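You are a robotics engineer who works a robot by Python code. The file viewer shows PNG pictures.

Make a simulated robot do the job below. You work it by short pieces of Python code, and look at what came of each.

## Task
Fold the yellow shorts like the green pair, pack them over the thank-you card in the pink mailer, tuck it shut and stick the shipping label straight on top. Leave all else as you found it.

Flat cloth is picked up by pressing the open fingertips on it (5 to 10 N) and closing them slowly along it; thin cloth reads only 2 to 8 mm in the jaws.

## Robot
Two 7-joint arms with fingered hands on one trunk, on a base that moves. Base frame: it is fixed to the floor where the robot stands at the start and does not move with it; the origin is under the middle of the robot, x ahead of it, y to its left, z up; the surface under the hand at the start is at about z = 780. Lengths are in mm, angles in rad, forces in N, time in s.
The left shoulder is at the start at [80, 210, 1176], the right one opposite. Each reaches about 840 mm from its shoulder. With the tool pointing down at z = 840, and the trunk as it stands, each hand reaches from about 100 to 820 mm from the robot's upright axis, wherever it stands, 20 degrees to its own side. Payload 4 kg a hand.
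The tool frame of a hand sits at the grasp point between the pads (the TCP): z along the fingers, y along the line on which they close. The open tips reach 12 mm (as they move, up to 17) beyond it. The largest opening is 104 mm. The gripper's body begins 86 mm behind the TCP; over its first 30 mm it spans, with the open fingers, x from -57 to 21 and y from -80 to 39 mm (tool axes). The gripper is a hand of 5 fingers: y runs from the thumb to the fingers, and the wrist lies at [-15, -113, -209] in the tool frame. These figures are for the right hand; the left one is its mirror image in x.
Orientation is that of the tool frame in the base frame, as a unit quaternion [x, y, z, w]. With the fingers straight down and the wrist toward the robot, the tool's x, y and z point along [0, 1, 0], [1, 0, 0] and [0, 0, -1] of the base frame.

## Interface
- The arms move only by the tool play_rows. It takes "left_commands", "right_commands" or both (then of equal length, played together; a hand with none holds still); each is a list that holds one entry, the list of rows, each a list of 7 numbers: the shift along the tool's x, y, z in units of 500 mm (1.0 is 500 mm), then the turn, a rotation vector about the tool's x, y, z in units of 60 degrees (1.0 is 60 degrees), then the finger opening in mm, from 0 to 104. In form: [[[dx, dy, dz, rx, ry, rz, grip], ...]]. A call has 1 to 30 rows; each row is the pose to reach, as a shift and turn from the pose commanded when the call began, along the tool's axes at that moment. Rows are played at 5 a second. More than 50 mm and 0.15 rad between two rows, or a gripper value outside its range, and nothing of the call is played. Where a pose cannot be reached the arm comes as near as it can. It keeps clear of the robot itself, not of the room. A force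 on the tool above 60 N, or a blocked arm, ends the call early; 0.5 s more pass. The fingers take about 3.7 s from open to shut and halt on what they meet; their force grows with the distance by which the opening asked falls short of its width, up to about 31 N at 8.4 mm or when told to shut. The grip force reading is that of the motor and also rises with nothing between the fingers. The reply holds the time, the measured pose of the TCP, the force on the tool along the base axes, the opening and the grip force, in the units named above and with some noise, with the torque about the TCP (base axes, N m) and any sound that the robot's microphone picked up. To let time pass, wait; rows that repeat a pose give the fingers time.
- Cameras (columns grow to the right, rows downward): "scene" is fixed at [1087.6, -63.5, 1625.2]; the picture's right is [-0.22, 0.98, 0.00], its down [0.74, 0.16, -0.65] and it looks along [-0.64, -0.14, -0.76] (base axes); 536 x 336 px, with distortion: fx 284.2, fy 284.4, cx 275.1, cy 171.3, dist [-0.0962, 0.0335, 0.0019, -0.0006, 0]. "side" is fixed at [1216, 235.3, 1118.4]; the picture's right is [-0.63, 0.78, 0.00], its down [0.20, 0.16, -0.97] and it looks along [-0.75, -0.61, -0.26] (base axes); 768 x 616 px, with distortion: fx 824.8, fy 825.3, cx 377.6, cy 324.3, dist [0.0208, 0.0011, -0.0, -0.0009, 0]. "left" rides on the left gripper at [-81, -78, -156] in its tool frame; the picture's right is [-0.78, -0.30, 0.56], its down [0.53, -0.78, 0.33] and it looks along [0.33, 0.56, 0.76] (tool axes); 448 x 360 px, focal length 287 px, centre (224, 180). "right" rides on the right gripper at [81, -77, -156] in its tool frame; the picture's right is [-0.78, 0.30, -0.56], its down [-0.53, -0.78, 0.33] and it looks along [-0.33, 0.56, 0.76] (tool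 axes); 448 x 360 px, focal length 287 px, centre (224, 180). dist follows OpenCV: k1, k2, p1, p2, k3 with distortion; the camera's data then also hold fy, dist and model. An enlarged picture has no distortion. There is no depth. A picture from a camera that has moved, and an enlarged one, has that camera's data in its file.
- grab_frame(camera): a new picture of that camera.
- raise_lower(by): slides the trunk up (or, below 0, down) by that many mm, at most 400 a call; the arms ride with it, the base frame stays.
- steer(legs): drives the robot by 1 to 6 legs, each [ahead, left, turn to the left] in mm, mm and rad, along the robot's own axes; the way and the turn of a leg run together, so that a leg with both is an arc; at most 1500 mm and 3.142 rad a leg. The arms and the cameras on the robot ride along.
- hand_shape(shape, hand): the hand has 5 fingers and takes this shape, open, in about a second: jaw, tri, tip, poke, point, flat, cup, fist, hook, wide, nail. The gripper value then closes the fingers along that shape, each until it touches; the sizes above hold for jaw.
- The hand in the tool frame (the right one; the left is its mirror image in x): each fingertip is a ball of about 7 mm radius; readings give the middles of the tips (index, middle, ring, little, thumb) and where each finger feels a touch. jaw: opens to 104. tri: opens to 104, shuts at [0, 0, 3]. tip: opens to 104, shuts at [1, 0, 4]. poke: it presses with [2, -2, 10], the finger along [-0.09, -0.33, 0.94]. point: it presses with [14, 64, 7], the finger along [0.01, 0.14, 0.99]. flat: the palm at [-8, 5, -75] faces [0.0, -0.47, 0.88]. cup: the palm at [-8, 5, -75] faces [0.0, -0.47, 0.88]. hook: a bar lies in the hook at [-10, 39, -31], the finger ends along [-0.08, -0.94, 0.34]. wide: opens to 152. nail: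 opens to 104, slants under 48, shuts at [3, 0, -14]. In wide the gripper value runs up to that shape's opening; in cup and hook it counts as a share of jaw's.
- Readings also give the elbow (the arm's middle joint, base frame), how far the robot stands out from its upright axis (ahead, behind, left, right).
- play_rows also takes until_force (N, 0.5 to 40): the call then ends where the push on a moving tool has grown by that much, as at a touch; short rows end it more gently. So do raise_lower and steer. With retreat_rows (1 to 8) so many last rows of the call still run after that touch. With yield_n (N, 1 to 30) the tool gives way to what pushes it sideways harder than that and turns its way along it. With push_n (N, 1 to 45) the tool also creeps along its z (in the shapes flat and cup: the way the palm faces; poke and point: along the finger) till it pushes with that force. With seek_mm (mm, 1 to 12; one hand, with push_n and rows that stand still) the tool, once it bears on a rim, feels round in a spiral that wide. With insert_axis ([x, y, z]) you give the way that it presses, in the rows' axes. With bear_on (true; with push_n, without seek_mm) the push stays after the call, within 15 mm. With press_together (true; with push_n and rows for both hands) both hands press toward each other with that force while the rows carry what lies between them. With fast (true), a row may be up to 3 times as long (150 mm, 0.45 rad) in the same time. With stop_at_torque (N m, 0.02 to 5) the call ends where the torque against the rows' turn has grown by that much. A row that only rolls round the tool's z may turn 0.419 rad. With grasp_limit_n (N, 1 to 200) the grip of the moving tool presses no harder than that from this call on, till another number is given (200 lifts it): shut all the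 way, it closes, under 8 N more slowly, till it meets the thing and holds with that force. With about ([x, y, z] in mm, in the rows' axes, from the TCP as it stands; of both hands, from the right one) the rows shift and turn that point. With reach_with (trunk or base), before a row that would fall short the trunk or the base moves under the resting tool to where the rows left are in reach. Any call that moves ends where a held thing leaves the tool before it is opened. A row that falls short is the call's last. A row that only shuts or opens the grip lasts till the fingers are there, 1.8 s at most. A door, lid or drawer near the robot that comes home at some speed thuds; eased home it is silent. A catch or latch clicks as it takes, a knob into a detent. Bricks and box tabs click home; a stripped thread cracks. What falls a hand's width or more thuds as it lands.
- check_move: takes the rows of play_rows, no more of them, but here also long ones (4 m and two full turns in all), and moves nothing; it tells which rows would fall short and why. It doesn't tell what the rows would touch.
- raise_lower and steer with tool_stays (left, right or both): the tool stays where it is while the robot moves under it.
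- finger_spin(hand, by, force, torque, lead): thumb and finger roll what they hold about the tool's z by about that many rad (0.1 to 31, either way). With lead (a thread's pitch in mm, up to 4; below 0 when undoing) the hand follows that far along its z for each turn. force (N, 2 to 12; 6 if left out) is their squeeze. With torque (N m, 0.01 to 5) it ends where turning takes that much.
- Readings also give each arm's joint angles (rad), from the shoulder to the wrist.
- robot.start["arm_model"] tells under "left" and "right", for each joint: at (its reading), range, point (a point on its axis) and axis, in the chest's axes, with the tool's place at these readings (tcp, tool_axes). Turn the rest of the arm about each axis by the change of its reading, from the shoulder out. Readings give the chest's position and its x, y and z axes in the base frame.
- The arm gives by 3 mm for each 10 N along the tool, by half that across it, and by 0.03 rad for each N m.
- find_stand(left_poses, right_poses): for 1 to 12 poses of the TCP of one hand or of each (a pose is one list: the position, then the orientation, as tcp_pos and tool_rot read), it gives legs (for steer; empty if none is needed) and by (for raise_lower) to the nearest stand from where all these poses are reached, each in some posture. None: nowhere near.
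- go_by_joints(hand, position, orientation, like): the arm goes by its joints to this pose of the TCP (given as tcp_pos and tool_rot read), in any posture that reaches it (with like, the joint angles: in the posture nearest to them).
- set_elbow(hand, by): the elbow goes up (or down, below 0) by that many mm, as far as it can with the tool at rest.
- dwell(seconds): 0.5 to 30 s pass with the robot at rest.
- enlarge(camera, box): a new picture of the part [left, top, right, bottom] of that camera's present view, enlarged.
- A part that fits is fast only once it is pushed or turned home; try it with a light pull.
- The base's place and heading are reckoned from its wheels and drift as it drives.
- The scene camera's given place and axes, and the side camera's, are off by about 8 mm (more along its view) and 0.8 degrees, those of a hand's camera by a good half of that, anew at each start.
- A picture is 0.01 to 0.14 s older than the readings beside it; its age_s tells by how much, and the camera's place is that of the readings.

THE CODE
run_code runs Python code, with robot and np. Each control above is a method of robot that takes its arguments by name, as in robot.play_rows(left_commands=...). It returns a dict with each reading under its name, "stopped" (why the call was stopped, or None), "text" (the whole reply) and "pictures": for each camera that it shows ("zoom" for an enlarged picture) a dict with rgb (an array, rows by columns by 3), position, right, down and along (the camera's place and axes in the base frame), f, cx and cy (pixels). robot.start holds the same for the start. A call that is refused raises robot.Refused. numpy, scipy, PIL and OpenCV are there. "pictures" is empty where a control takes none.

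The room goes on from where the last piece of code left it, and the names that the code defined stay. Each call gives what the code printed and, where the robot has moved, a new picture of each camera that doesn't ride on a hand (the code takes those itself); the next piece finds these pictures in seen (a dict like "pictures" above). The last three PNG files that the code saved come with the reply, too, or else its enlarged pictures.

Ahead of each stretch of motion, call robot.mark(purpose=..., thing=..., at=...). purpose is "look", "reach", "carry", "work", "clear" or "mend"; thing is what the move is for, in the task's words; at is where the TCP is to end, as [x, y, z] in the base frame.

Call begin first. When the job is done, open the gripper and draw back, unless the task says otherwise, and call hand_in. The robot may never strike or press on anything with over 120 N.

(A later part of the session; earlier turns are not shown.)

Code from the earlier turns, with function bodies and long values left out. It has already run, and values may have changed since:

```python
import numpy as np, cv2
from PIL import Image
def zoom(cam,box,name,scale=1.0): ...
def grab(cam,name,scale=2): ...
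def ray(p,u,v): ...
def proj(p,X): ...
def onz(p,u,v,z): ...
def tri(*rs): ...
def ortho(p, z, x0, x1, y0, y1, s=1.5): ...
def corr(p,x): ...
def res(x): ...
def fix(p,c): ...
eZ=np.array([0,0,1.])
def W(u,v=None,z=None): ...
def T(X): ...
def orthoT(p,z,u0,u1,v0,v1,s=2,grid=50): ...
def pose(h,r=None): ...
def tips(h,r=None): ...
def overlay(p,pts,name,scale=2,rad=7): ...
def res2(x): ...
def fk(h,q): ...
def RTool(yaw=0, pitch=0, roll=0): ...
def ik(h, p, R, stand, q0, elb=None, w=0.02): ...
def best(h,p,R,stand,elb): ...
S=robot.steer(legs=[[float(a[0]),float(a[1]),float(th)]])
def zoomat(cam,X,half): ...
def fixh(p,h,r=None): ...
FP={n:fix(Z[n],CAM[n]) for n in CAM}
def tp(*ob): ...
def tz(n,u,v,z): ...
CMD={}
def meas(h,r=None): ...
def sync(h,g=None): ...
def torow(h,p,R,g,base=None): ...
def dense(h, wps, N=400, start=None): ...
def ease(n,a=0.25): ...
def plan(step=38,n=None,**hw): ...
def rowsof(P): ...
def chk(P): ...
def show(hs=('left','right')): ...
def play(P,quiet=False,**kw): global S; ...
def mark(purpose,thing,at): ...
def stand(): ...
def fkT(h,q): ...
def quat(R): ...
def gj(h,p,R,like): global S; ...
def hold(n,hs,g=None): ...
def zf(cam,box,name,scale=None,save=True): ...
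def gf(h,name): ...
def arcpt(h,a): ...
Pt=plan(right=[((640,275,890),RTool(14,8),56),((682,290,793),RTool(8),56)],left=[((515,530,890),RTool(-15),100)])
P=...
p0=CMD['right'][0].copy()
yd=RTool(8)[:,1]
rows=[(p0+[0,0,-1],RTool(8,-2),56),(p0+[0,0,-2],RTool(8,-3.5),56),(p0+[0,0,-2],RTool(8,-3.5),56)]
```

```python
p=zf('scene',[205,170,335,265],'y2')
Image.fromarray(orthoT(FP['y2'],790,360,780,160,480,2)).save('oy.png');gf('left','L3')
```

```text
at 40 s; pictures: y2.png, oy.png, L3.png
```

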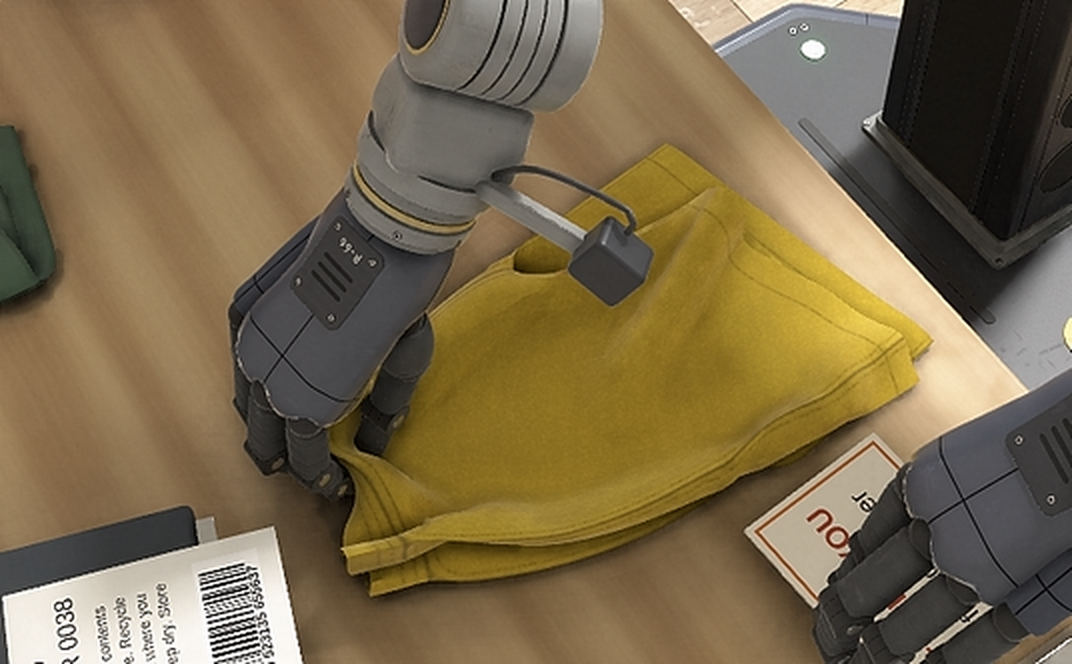

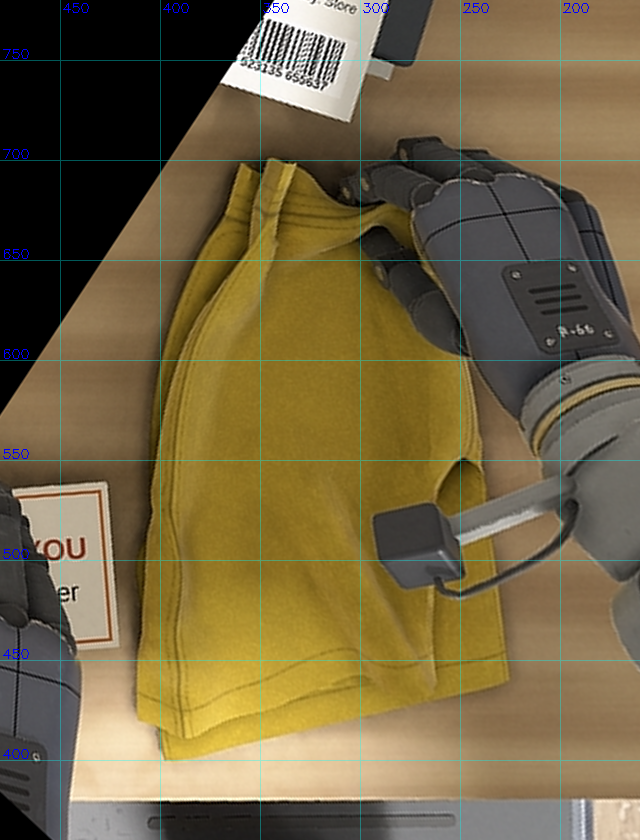

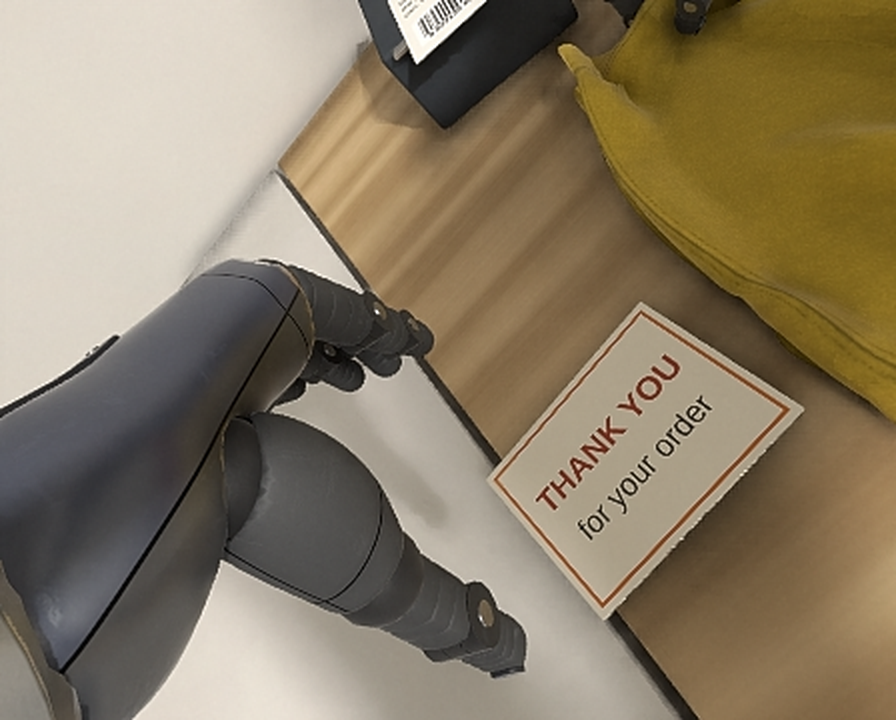

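```python
aa=np.array([np.cos(np.radians(12.8)),np.sin(np.radians(12.8)),0]);bb=np.array([-aa[1],aa[0],0])
p0=CMD['right'][0].copy();s0=p0@aa;t0=p0@bb;print(s0,t0)
def arc2(a):
    ar=np.radians(a);k=a/180
    return aa*(s0-98+98*np.cos(ar))+bb*t0+eZ*(795+100*np.sin(ar)+14*k),RTool(8+4.8*k,np.interp(a,[0,40,90,180],[-3.5,-5,8,42])),0.
P={'right':[arc2(a) for a in 125*ease(14)]}
chk({'right':[arc2(a) for a in 172*ease(18)]})
mark('work','yellow shorts',arc2(125)[0])
play(P)
gf('right','R3');p=zf('side',[300,300,680,560],'y3');p=zf('scene',[215,170,345,265],'y2')
```

```text
711.0436311706372 140.33764488431052
18 rows; every row is in reach
right fingertips at the last pose, as now bent (base frame): [[529.0, -146.0, 828.0], [518.0, -162.0, 826.0], [505.0, -174.0, 825.0], [491.0, -183.0, 836.0], [513.0, -142.0, 820.0]]
t 43.4 stopped: None
right [509.9 260.1 884.7] err [-2.  -0.1 -1.9] 0.011 F [ 0.4  0.3 -1.5] grip 3.5 31.0 elb [ 417.  -79. 1007.] q [-0.28  0.98 -1.47  1.56 -0.04 -1.63  1.52]
  | right joints allow a turn about the tool's z of: [0.873, -4.189]
at 43 s; pictures: scene, side, R3.png, y3.png, y2.png
```

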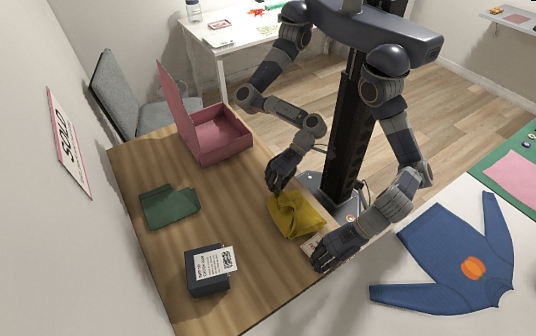

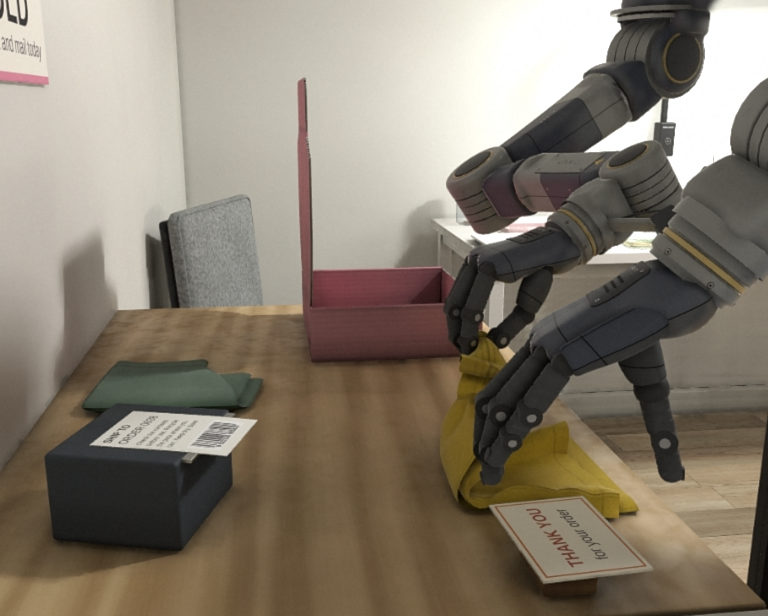

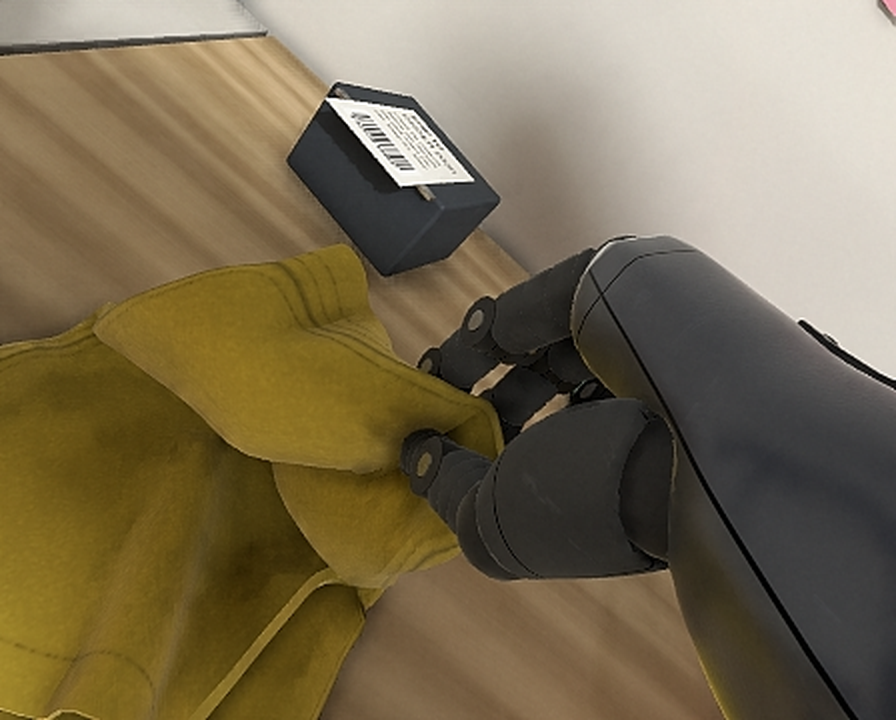

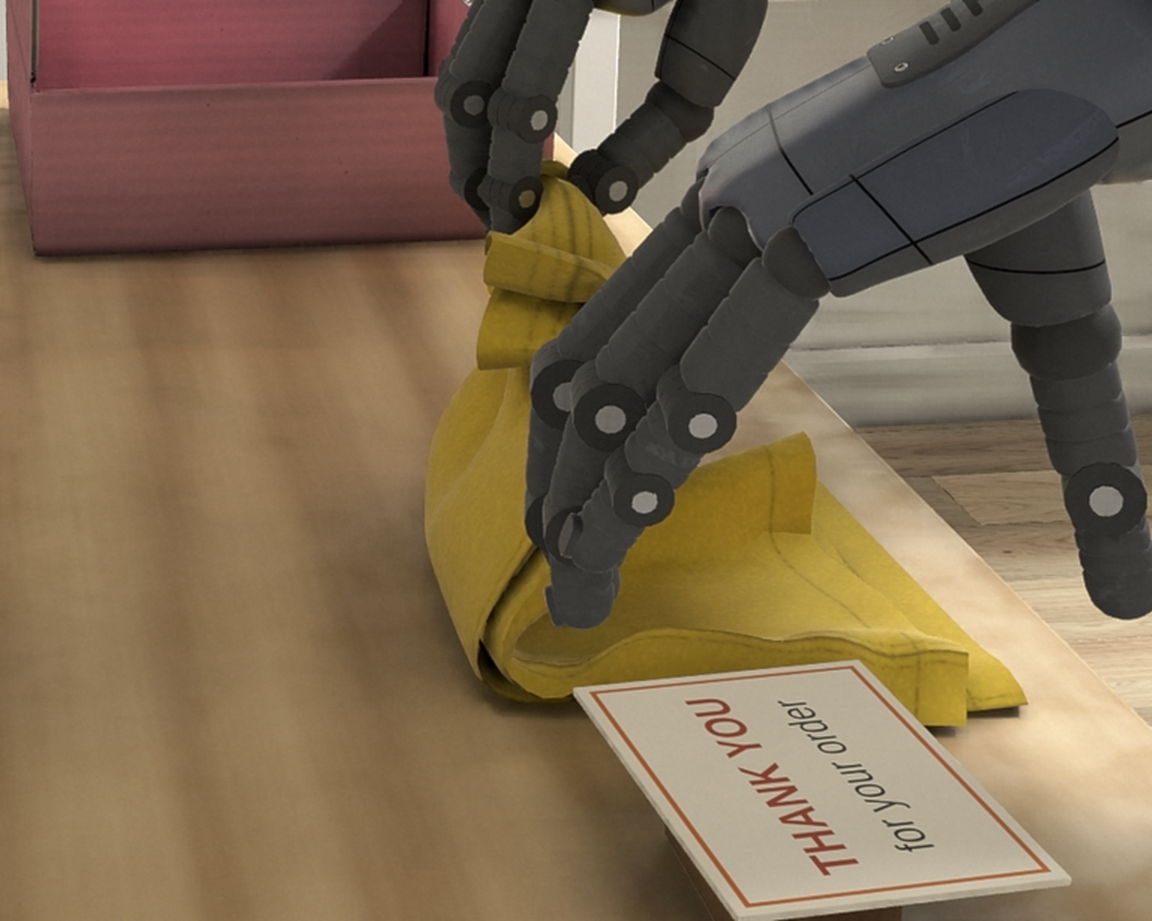

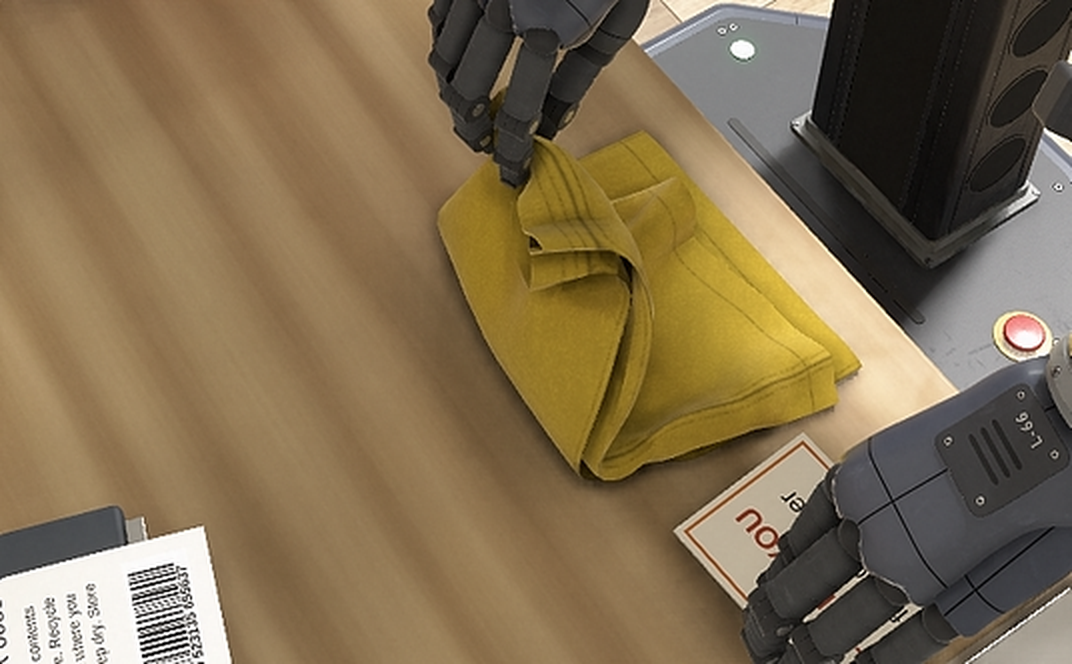

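```python
for nm,uv,z in [('hem in',(642,131),784),('hem out',(860,367),786),('fold out',(583,474),797),('fold in',(438,215),815)]:
    X=tz('y2',*uv,z);print(nm,X,'s,t',round(X@aa),round(X@bb))
P=plan(n=9,right=[(aa*532+bb*141+eZ*858,RTool(12,35),0),(aa*514+bb*141+eZ*826,RTool(12.8,48),0)])
chk(P)
mark('work','yellow shorts',P['right'][-1][0])
play(P)
gf('right','R3');p=zf('side',[400,340,720,560],'y3');p=zf('scene',[240,175,350,255],'y2')
```

```text
hem in [411.5 228.9 784. ] s,t 452 132
hem out [408.8 406.6 786. ] s,t 489 306
fold out [559.5 383.1 797. ] s,t 630 250
fold in [544.1 233.  815. ] s,t 582 107
9 rows; every row is in reach
right fingertips at the last pose, as now bent (base frame): [[529.0, -142.0, 832.0], [513.0, -158.0, 828.0], [500.0, -170.0, 827.0], [486.0, -178.0, 837.0], [515.0, -139.0, 826.0]]
t 45.5 stopped: None
right [467.4 252.  823.8] err [-2.6  0.7 -2.2] 0.011 F [ 0.8 -1.1  0. ] grip 3.5 30.9 elb [381. -68. 968.] q [-0.37  0.78 -1.85  1.38 -0.6  -1.75  1.93]
  | right joints allow a turn about the tool's z of: [1.745, -2.094]
at 46 s; pictures: scene, side, R3.png, y3.png, y2.png
```

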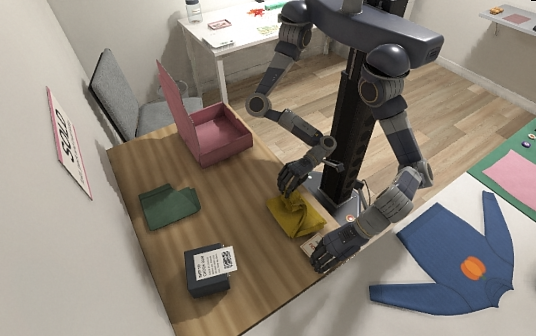

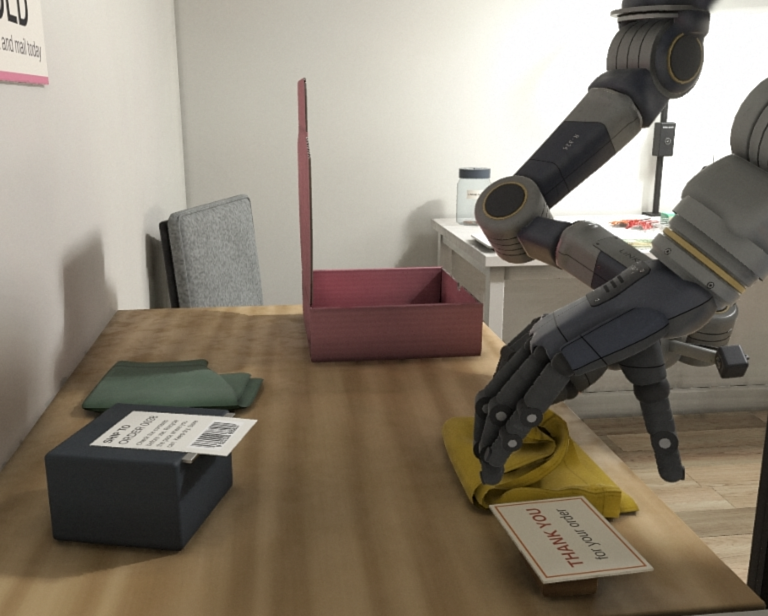

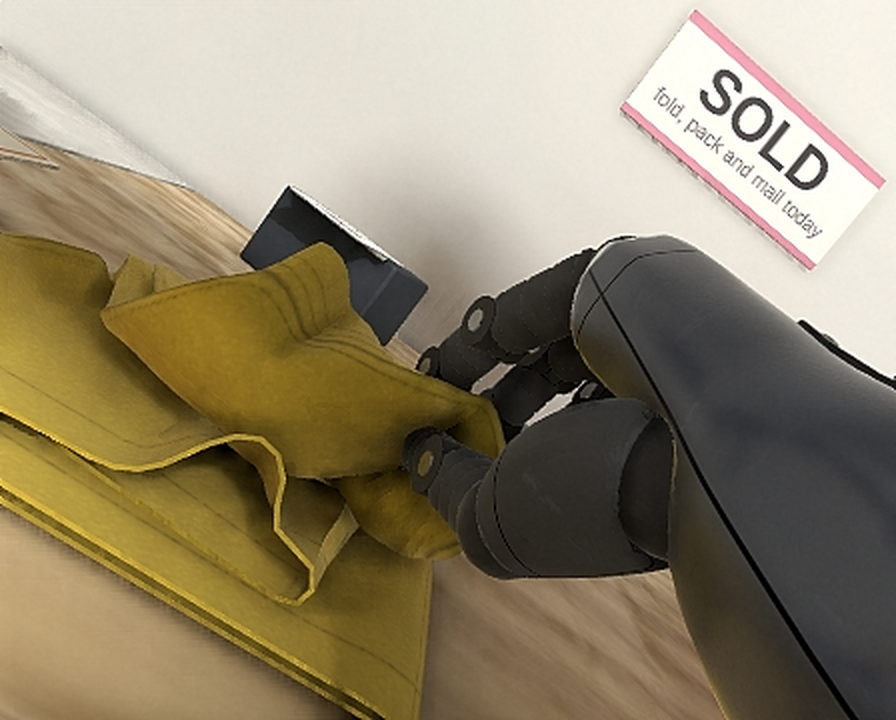

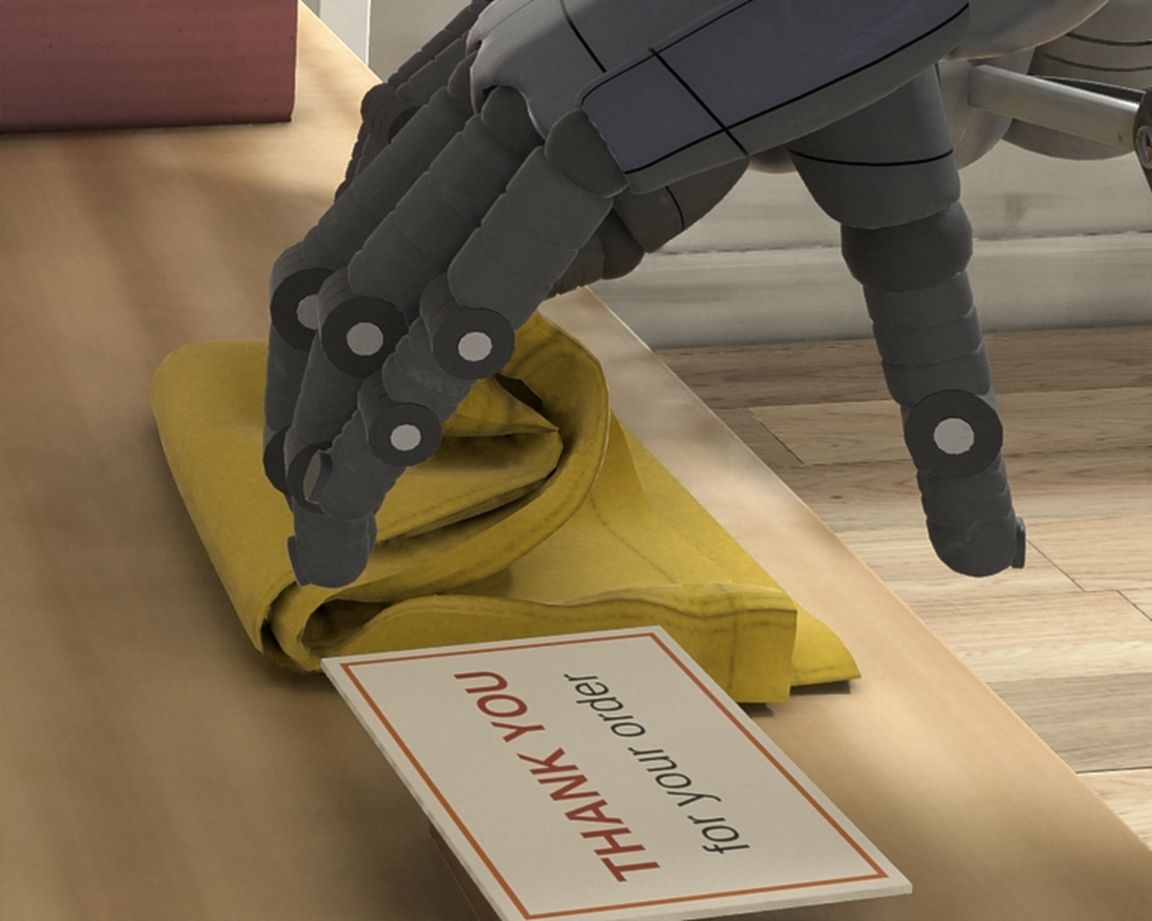

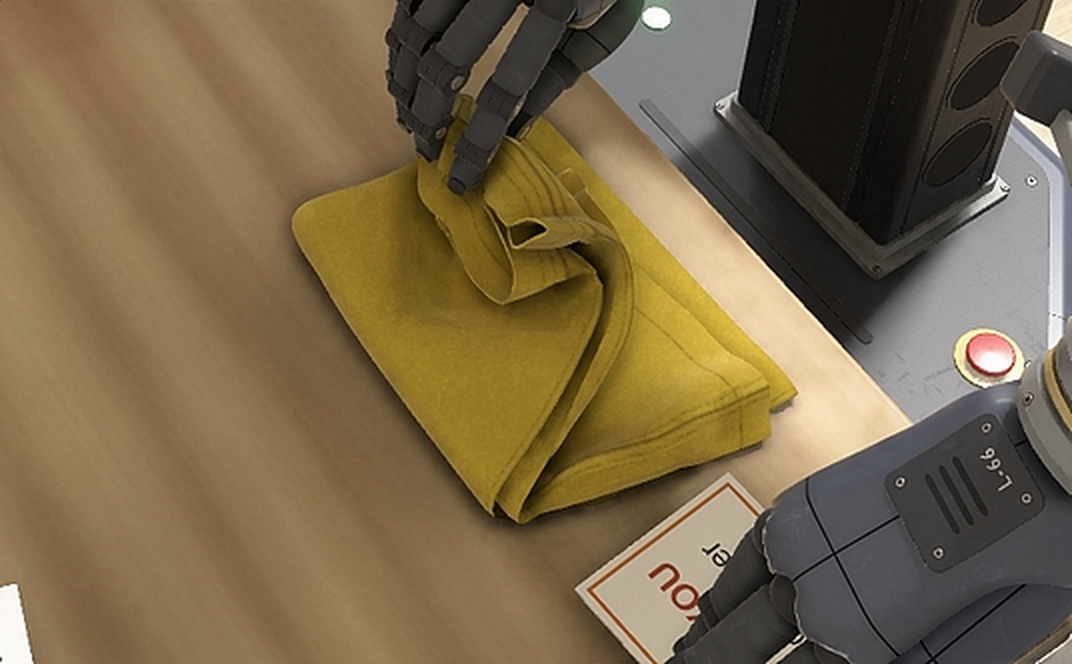

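```python
mark('work','yellow shorts',(447,252,820))
play(plan(n=4,right=[((447,252,820),RTool(5,46),0)]),quiet=True)
mark('clear','yellow shorts',(395,225,905))
P=plan(n=14,right=[((452,252,828),RTool(5,46),22),((440,251,838),RTool(5,45),36),((405,246,858),RTool(8,40),44),((395,215,915),RTool(20,22),50)])
chk(P)
play(P)
gf('right','R3');p=zf('side',[400,340,720,560],'y3');p=zf('scene',[240,175,350,255],'y2')
```

```text
14 rows; every row is in reach
right fingertips at the last pose, as now bent (base frame): [[453.0, -114.0, 915.0], [438.0, -133.0, 913.0], [426.0, -146.0, 915.0], [418.0, -157.0, 927.0], [436.0, -114.0, 915.0]]
t 49.8 stopped: None
right [393.8 215.4 913.5] err [-1.2  0.4 -1.5] 0.007 F [-1.6  1.9 -1.9] grip 48.6 0.0 elb [ 341. -102.  927.] q [-0.28  0.6  -1.4   1.98 -0.42 -1.83  1.22]
  | right joints allow a turn about the tool's z of: [2.967, -4.887]
at 50 s; pictures: scene, side, R3.png, y3.png, y2.png
```

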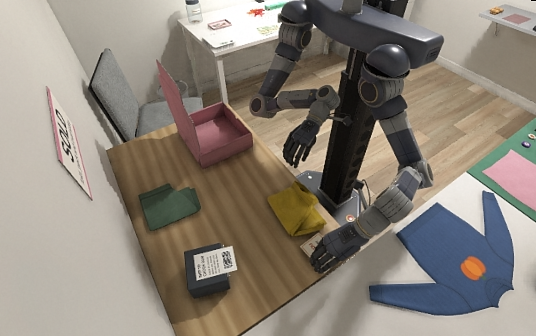

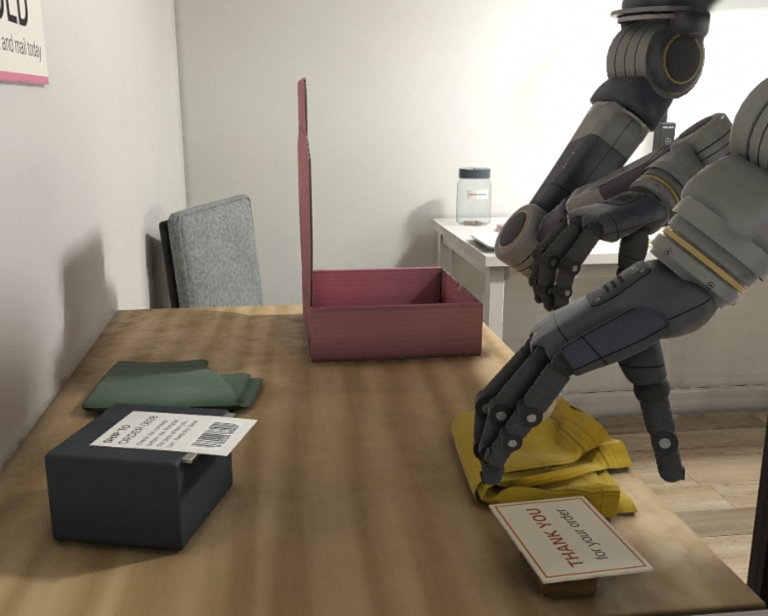

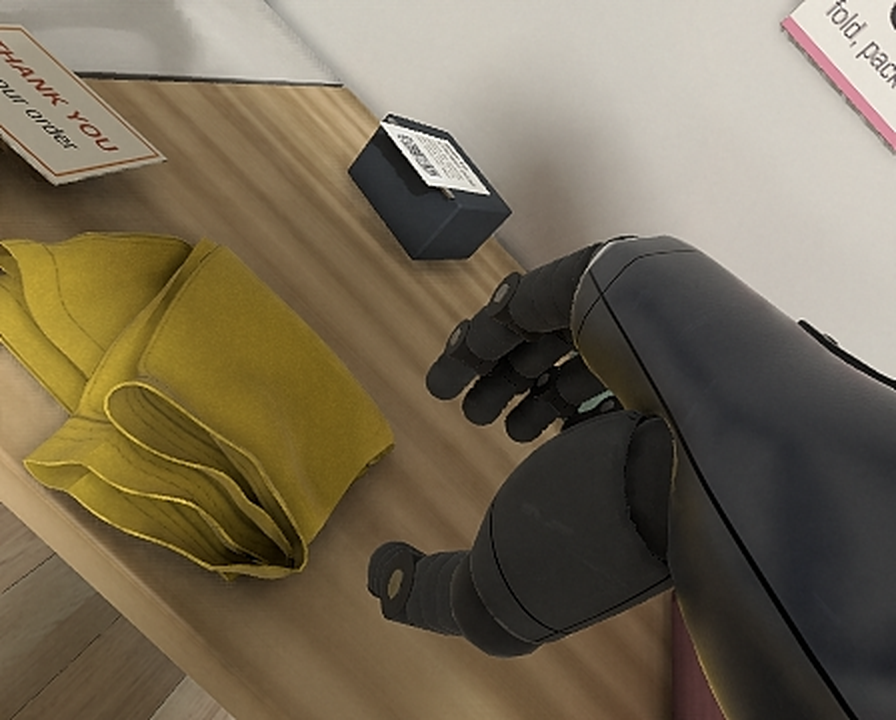

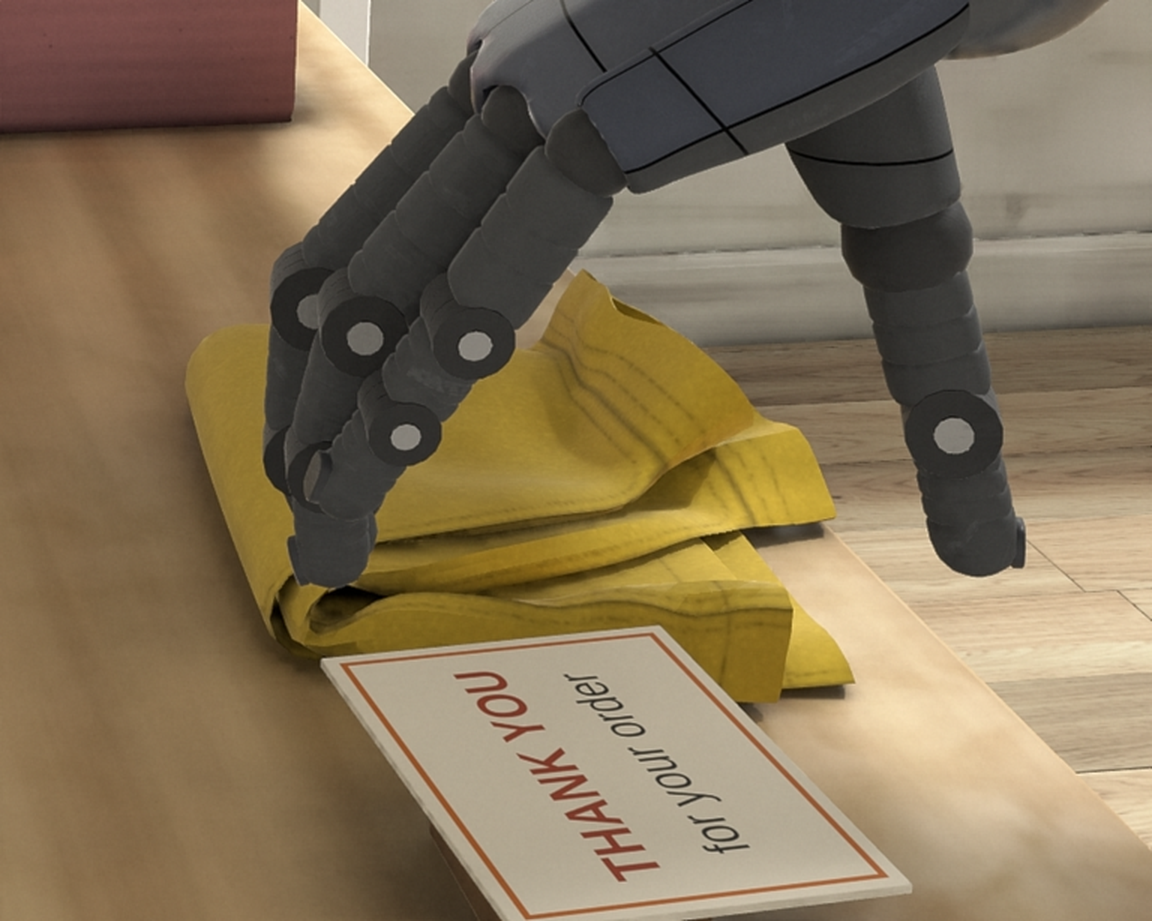

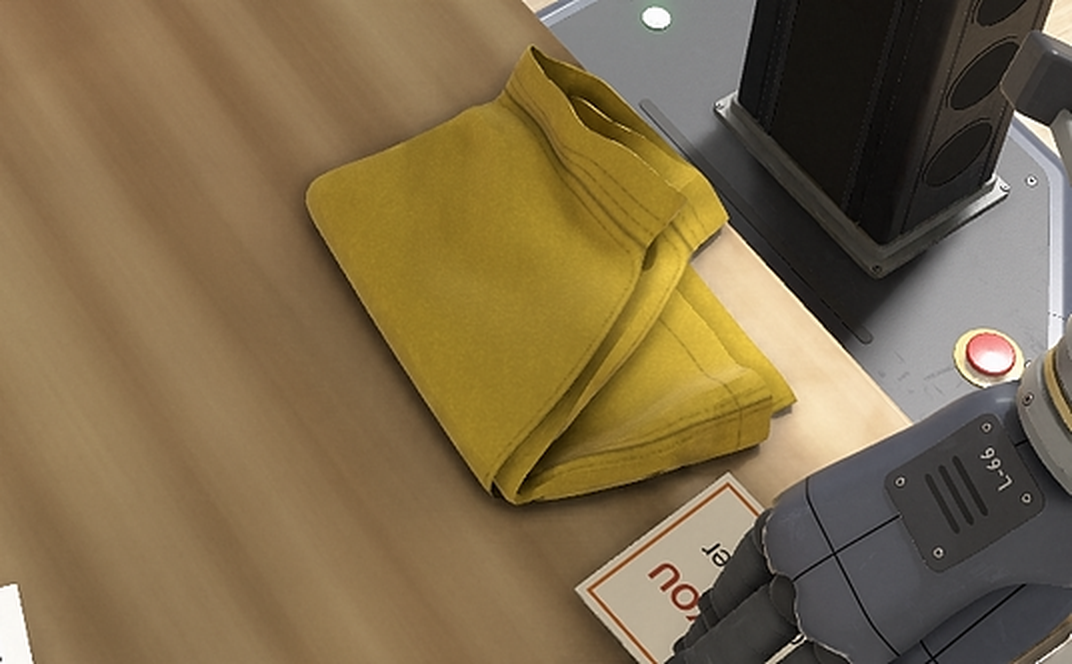

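```python
print('waist centre',tp(('y2',530,45),('y3',583,270),('R3',305,568)))
print('waist outer top',tp(('y2',683,198),('y3',755,420),('R3',108,400)))
print('waist outer low',tp(('y2',728,220),('y3',834,517),('R3',25,463)))
print('fold out',tp(('y2',492,490),('y3',278,608),('R3',212,241)))
print('fold in',tp(('y2',312,186),('y3',205,340),('R3',394,440)))
print('card',[tz('L3',*uv,813.4) for uv in [(642,302),(804,409),(608,619),(487,481)]])
print('card scene',[tz('c1',*uv,813.4) for uv in [(177,251),(394,87),(685,389),(467,576)]])
print('block',tz('c2',440,743,781.6),tz('c2',715,722,781.6),tz('c2',311,513,781.6))
Image.fromarray(orthoT(FP['y2'],800,340,620,160,480,2.5)).save('oy.png')
```

```text
waist centre (array([406.7, 213.1, 815.8]), array([0.6, 2.3, 1.8]))
waist outer top (array([399.3, 318. , 813.5]), array([1.9, 0.7, 1.3]))
waist outer low (array([375.4, 322. , 784.9]), array([0.6, 1.2, 1.2]))
fold out (array([541.7, 380.8, 798. ]), array([3.7, 1. , 4.5]))
fold in (array([523.6, 216.2, 800.8]), array([1.3, 1.4, 1.5]))
card [array([543.2, 436.5, 813.4]), array([464.9, 431.3, 813.4]), array([456.3, 537.8, 813.4]), array([535. , 545.2, 813.4])]
card scene [array([546.1, 434.5, 813.4]), array([466.9, 428.6, 813.4]), array([459.3, 537.8, 813.4]), array([538. , 544.1, 813.4])]
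block [526.7 514.9 781.6] [487.8 514.8 781.6] [526.7 455.  781.6]
at 50 s; pictures: oy.png
```

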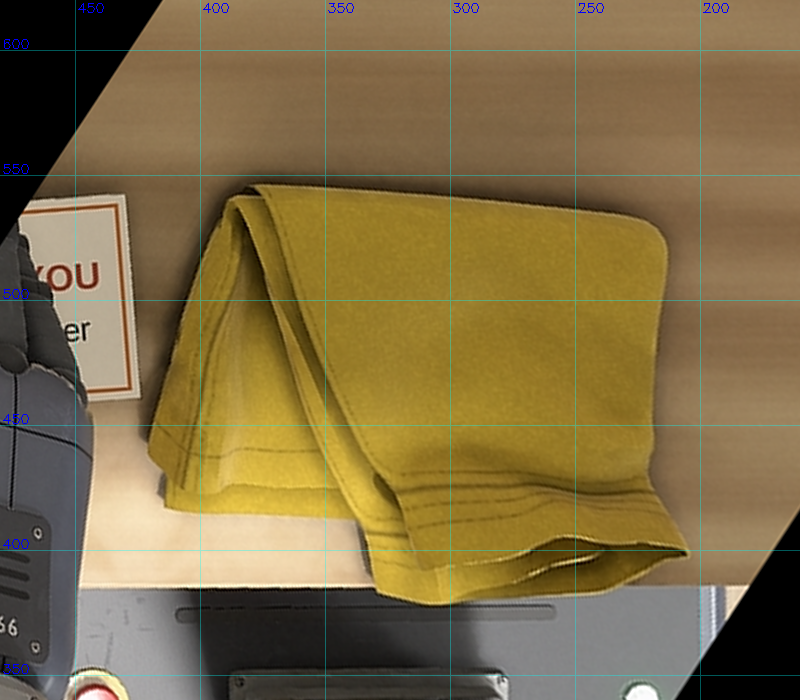

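```python
VC=-188.7
def RH(h,al,de=0):
    sg=1 if h=='left' else -1;a=np.radians(al);d=np.radians(de)
    y=np.array([np.sin(a),sg*np.cos(a),0]);z=np.cos(d)*np.array([np.cos(a),-sg*np.sin(a),0])-np.sin(d)*eZ
    return np.stack([np.cross(y,z),y,z],1)
st=stand()
for de in(0,25,45):
  for h,sg,el,q in(('left',1,(330,420,950),np.array(S['left_joint angles'])),('right',-1,(300,-420,950),np.array(S['right_joint angles']))):
    for al,be in[(75,0),(45,45),(25,110)]:
        p=(662-45*np.sin(np.radians(be)),VC+sg*(121.5+45*np.cos(np.radians(be))),1015)
        q,e,pts=ik(h,p,RH(h,al,de),st,q,np.array(el,float));print(de,h,al,round(e,1),q,pts[3].round(),pts[5].round())
```

```text
0 left 75 0.0 [ 0.47  0.75 -1.41  1.56 -0.5  -0.31  2.81] [339. 402. 955.] [ 498.  151. 1000.]
0 left 45 0.1 [ 0.04  0.64 -1.31  1.6  -0.88 -1.19  2.95] [342. 319. 932.] [ 402.   32. 1000.]
0 left 25 0.3 [-0.79  0.64 -0.49  1.18 -1.25 -1.45  2.95] [293. 181. 926.] [ 382.  -97. 1000.]
0 right 75 0.0 [ 1.17  0.95 -0.77  0.75  2.18 -1.33 -0.02] [ 255. -351.  990.] [ 498. -528. 1000.]
0 right 45 0.1 [ 1.78  0.78 -1.43  1.54  2.18 -0.46  0.18] [ 115. -331.  961.] [ 402. -410. 1000.]
0 right 25 0.4 [ 1.82  0.03 -1.2   1.92  0.89 -0.52  0.78] [ 156. -127.  876.] [ 382. -281. 1000.]
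25 left 75 0.0 [ 0.31  0.82 -1.13  1.65  0.29 -0.82  1.8 ] [366. 376. 966.] [ 502.  138. 1090.]
25 left 45 0.1 [-0.07  0.82 -1.15  1.68 -0.35 -1.48  2.43] [384. 296. 966.] [ 411.   23. 1090.]
25 left 25 0.1 [-0.56  0.95 -0.94  1.26 -0.52 -1.81  2.65] [380. 181. 992.] [ 394. -102. 1090.]
25 right 75 0.0 [ 1.14  0.99 -0.59  0.96  1.65 -1.37  0.08] [ 267. -352.  997.] [ 502. -515. 1090.]
25 right 45 0.1 [ 1.54  0.7  -0.96  1.68  1.2  -0.93  0.77] [ 166. -315.  940.] [ 412. -400. 1090.]
25 right 25 0.1 [ 1.71  0.86 -1.53  2.05  0.3  -0.83  1.92] [ 125. -351.  979.] [ 394. -275. 1090.]
45 left 75 0.1 [ 0.09  0.95 -0.93  1.59  0.36 -1.25  1.55] [403. 332. 992.] [ 511.  102. 1152.]
45 left 45 0.1 [-0.23  0.98 -0.95  1.55 -0.1  -1.74  2.11] [409. 254. 999.] [ 438.   -3. 1152.]
45 left 25 0.1 [-0.61  1.12 -0.84  1.13 -0.25 -1.94  2.4 ] [ 396.  156. 1033.] [ 428. -118. 1152.]
45 right 75 0.0 [ 1.11  1.03 -0.57  1.12  1.33 -1.42  0.14] [ 278. -356. 1008.] [ 511. -479. 1152.]
45 right 45 0.1 [ 1.34  0.81 -0.81  1.72  0.88 -1.26  0.87] [ 210. -335.  960.] [ 438. -374. 1152.]
45 right 25 0.1 [ 1.37  0.87 -1.16  2.01  0.42 -1.36  1.61] [ 203. -352.  976.] [ 428. -259. 1152.]
at 50 s; pictures: none, as the robot has not moved
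```

```python
for h in('left','right'): sync(h)
P=plan(left=[((502,490,855),RTool(2),100),((501,484,814.5),RTool(4.3),100)],right=[((420,20,975),RTool(25,25),50),((480,-250,1000),RTool(40,35,10),44),((575,-440,1015),RH('right',65,25),40)])
chk(P)
mark('reach','thank-you card',(501,484,814.5))
play(P)
gf('left','L3');gf('right','R3');p=zf('side',[460,440,720,616],'y3')
```

```text
31 rows; right hand would fall short: row 8, 9, 10, 11, 12, 13, 14, 15, 16, 17, 18, 19, 20, 21, 22, 23, 24, 25, 26, 27, 28, 29, 30 (row 8: the arm would meet the robot's body; short by 25.0 mm and 0.017 rad; another posture of the arm reaches the last pose; with reach_with the robot looks for a place from which the rows are in reach)
left fingertips at the last pose, as now bent (base frame): [[735.0, -39.0, 810.0], [748.0, -27.0, 810.0], [759.0, -15.0, 813.0], [767.0, -2.0, 832.0], [652.0, 37.0, 813.0]]
right fingertips at the last pose, as now bent (base frame): [[125.0, -744.0, 1017.0], [118.0, -745.0, 1001.0], [108.0, -750.0, 988.0], [93.0, -758.0, 980.0], [99.0, -684.0, 1012.0]]
t 52.5 stopped: None
left [506.9 515.1 884. ] err [ 5.9 31.1 69.5] 0.222 F [-0.4 -0.1 -1.5] grip 97.5 0.1 elb [141. 481. 947.] q [ 1.61  0.74 -1.08  1.76  0.98 -1.44 -0.4 ]
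right [414.4  68.7 966.3] err [-160.6  508.7  -48.7] 1.26 F [ 0.5 -0.5 -0.5] grip 37.5 0.1 elb [ 321. -259.  946.] q [ 0.63  0.67 -1.93  2.51 -0.34 -1.72  1.07]
  | left joints allow a turn about the tool's z of: [2.793, -1.571]
  | right joints allow a turn about the tool's z of: [0.524, 0.0]
at 52 s; pictures: scene, side, L3.png, R3.png, y3.png
```

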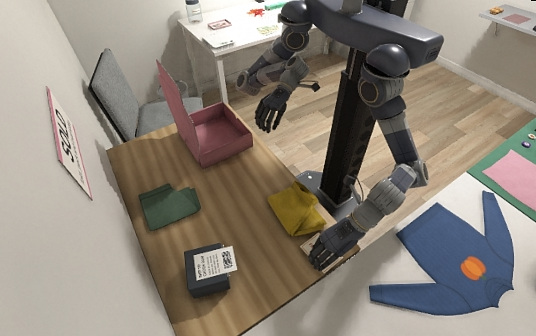

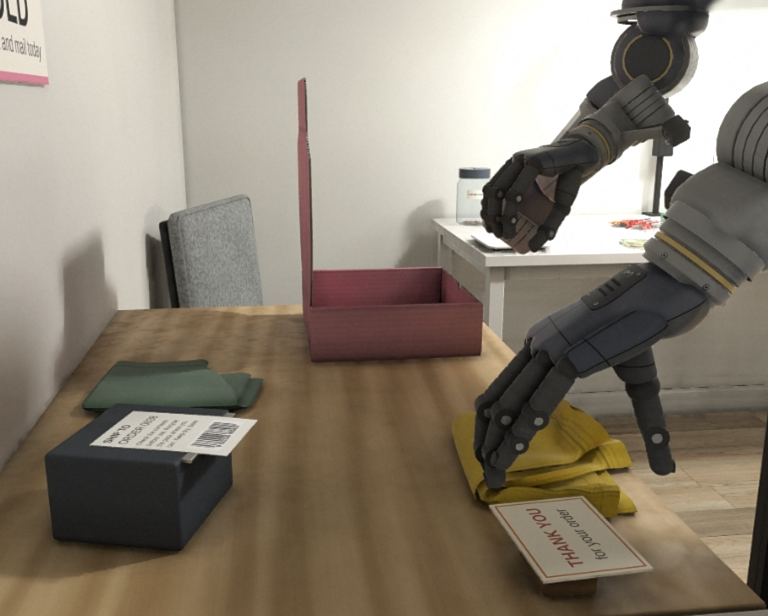

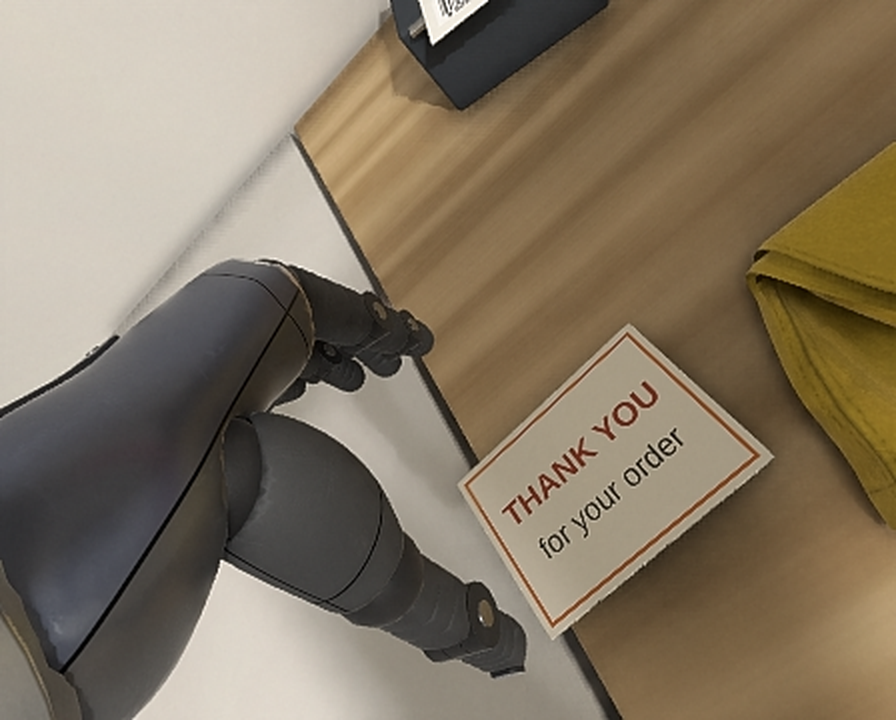

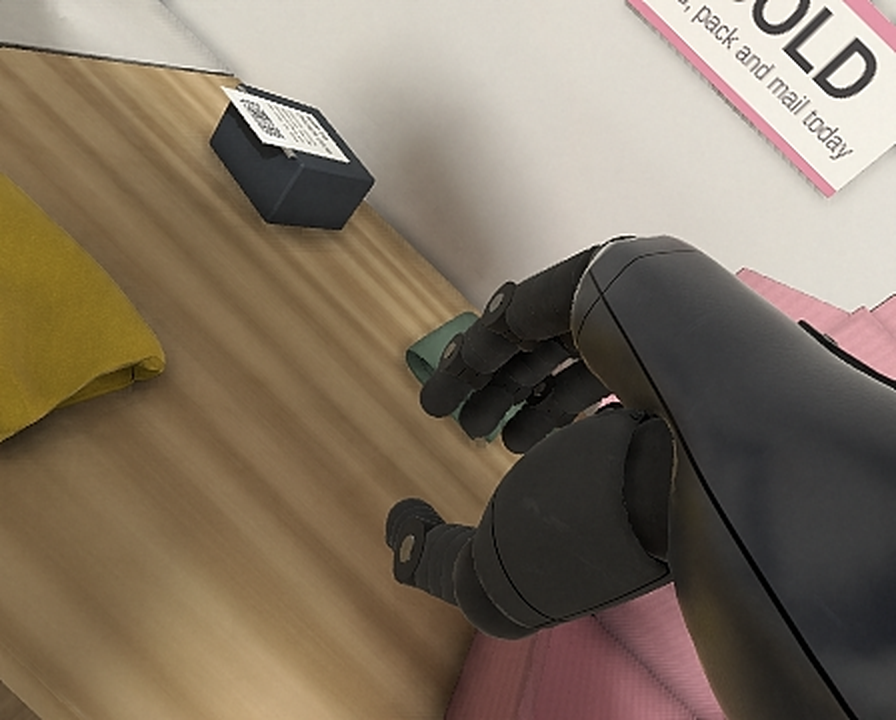

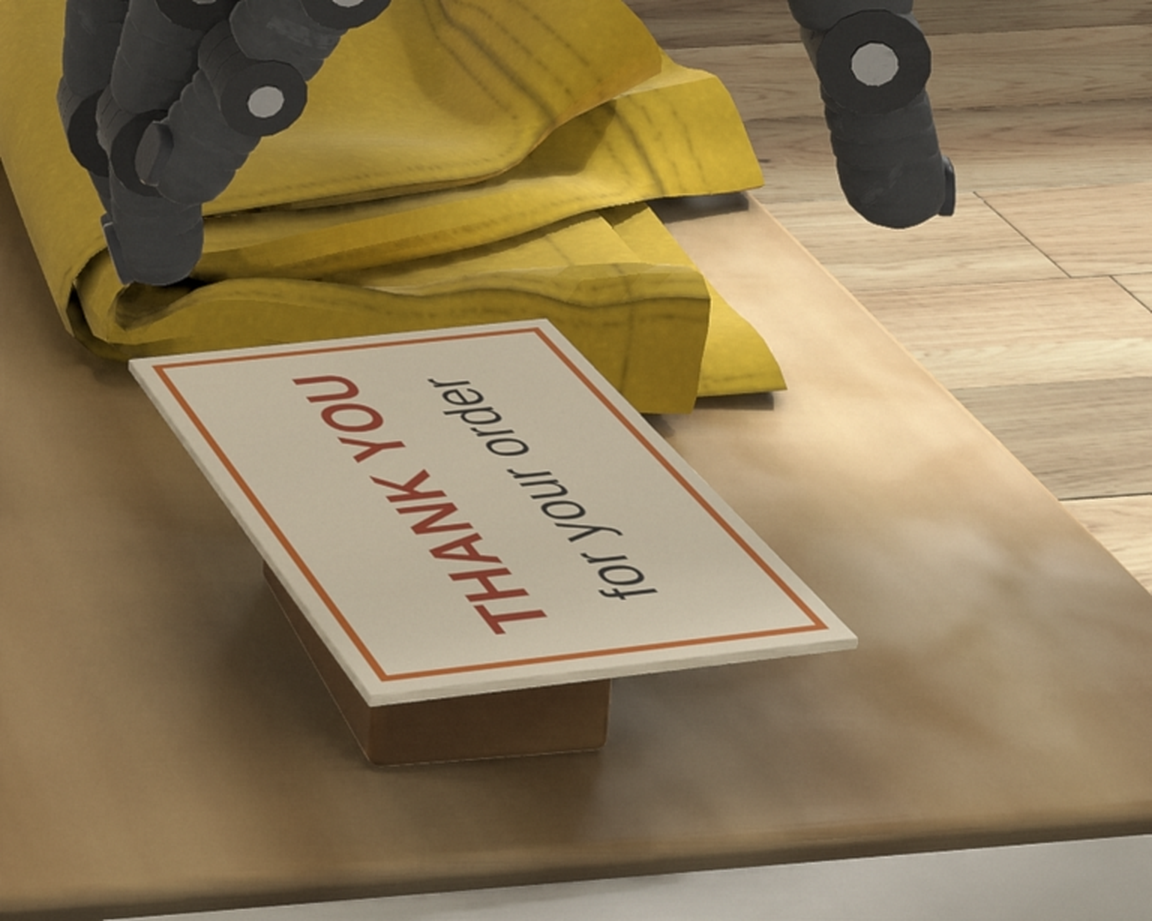

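```python
print(S['text'][-900:])
for h in('left','right'): sync(h)
def okp(P): return 'every row is in reach' in chk(P)['text'].split('\n')[0]
_play=play
def play(P,quiet=False,**kw):
    r=_play(P,quiet,**kw)
    for h in P:
        if np.linalg.norm(meas(h)[0]-CMD[h][0])>12: print('!! fell short',h);sync(h)
    return r
P=plan(left=[((502,489,850),RTool(3),100),((501,484,814.5),RTool(4.3),100)],right=[((515,-30,960),RTool(28,15),40),((550,-250,975),RTool(50,30,10),40),((575,-440,1015),RH('right',65,25),40)])
if okp(P):
    mark('reach','thank-you card',(501,484,814.5))
    play(P)
    gf('left','L3');gf('right','R3');p=zf('side',[460,440,720,616],'y3')
```

```text
084, 1.758, 0.984, -1.438, -0.4]
left_elbow: [436.0, 248.0, 947.0]
right_tcp_pos: [345.8, -238.4, 966.3]
right_tool_rot: [0.814, 0.541, 0.126, 0.17]
right_contact_force: [0.0, -0.7, -0.5]
right_ft_torque: [0.17, 0.0, -0.06]
right_grip_width: 37.5
right_gripper_force: 0.1
right_shape: jaw
right_fingertips: [[5.5, 25.0, 3.6], [-11.4, 26.2, 4.4], [-28.3, 28.2, -0.1], [-42.5, 29.8, -12.5], [0.1, -20.7, 1.8]]
right_joint angles: [0.63, 0.674, -1.929, 2.512, -0.337, -1.716, 1.072]
right_elbow: [51.0, -409.0, 946.0]
left joints allow a turn about the tool's z of: [2.793, -1.571]
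right joints allow a turn about the tool's z of: [0.524, 0.0]
trunk travel left (down, up): [-551.0, 289.0]
robot x, y, heading: [115.3, -11.7, -0.755]
stands out: [500.0, 270.0, 510.0, 410.0]
chest position: [121.7, -8.7, 1176.1]
chest axes: [[0.7283, -0.6853, -0.0016], [0.6853, 0.7283, -0.001], [0.0018, -0.0004, 1.0]]
29 rows; every row is in reach
left fingertips at the last pose, as now bent (base frame): [[735.0, -39.0, 810.0], [747.0, -28.0, 810.0], [759.0, -15.0, 814.0], [767.0, -2.0, 833.0], [652.0, 37.0, 812.0]]
right fingertips at the last pose, as now bent (base frame): [[120.0, -736.0, 1017.0], [114.0, -740.0, 1001.0], [105.0, -746.0, 988.0], [90.0, -753.0, 980.0], [100.0, -696.0, 1012.0]]
t 59.4 stopped: None
left [500.3 483.8 814. ] err [-0.7 -0.2 -0.5] 0.009 F [-2.6  0.5  0.8] grip 97.5 0.0 elb [151. 361. 886.] q [ 1.58  0.28 -0.98  1.84  0.52 -1.39 -0.41]
right [ 572.4 -441.3 1013.1] err [-2.6 -1.3 -1.9] 0.009 F [ 0.6  0.1 -1.7] grip 41.3 0.1 elb [ 134. -408. 1064.] q [ 1.66  1.2  -1.3   1.08  2.28 -1.12 -0.03]
  | left joints allow a turn about the tool's z of: [3.142, -1.745]
  | right joints allow a turn about the tool's z of: [1.92, -1.047]
at 59 s; pictures: scene, side, L3.png, R3.png, y3.png
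```

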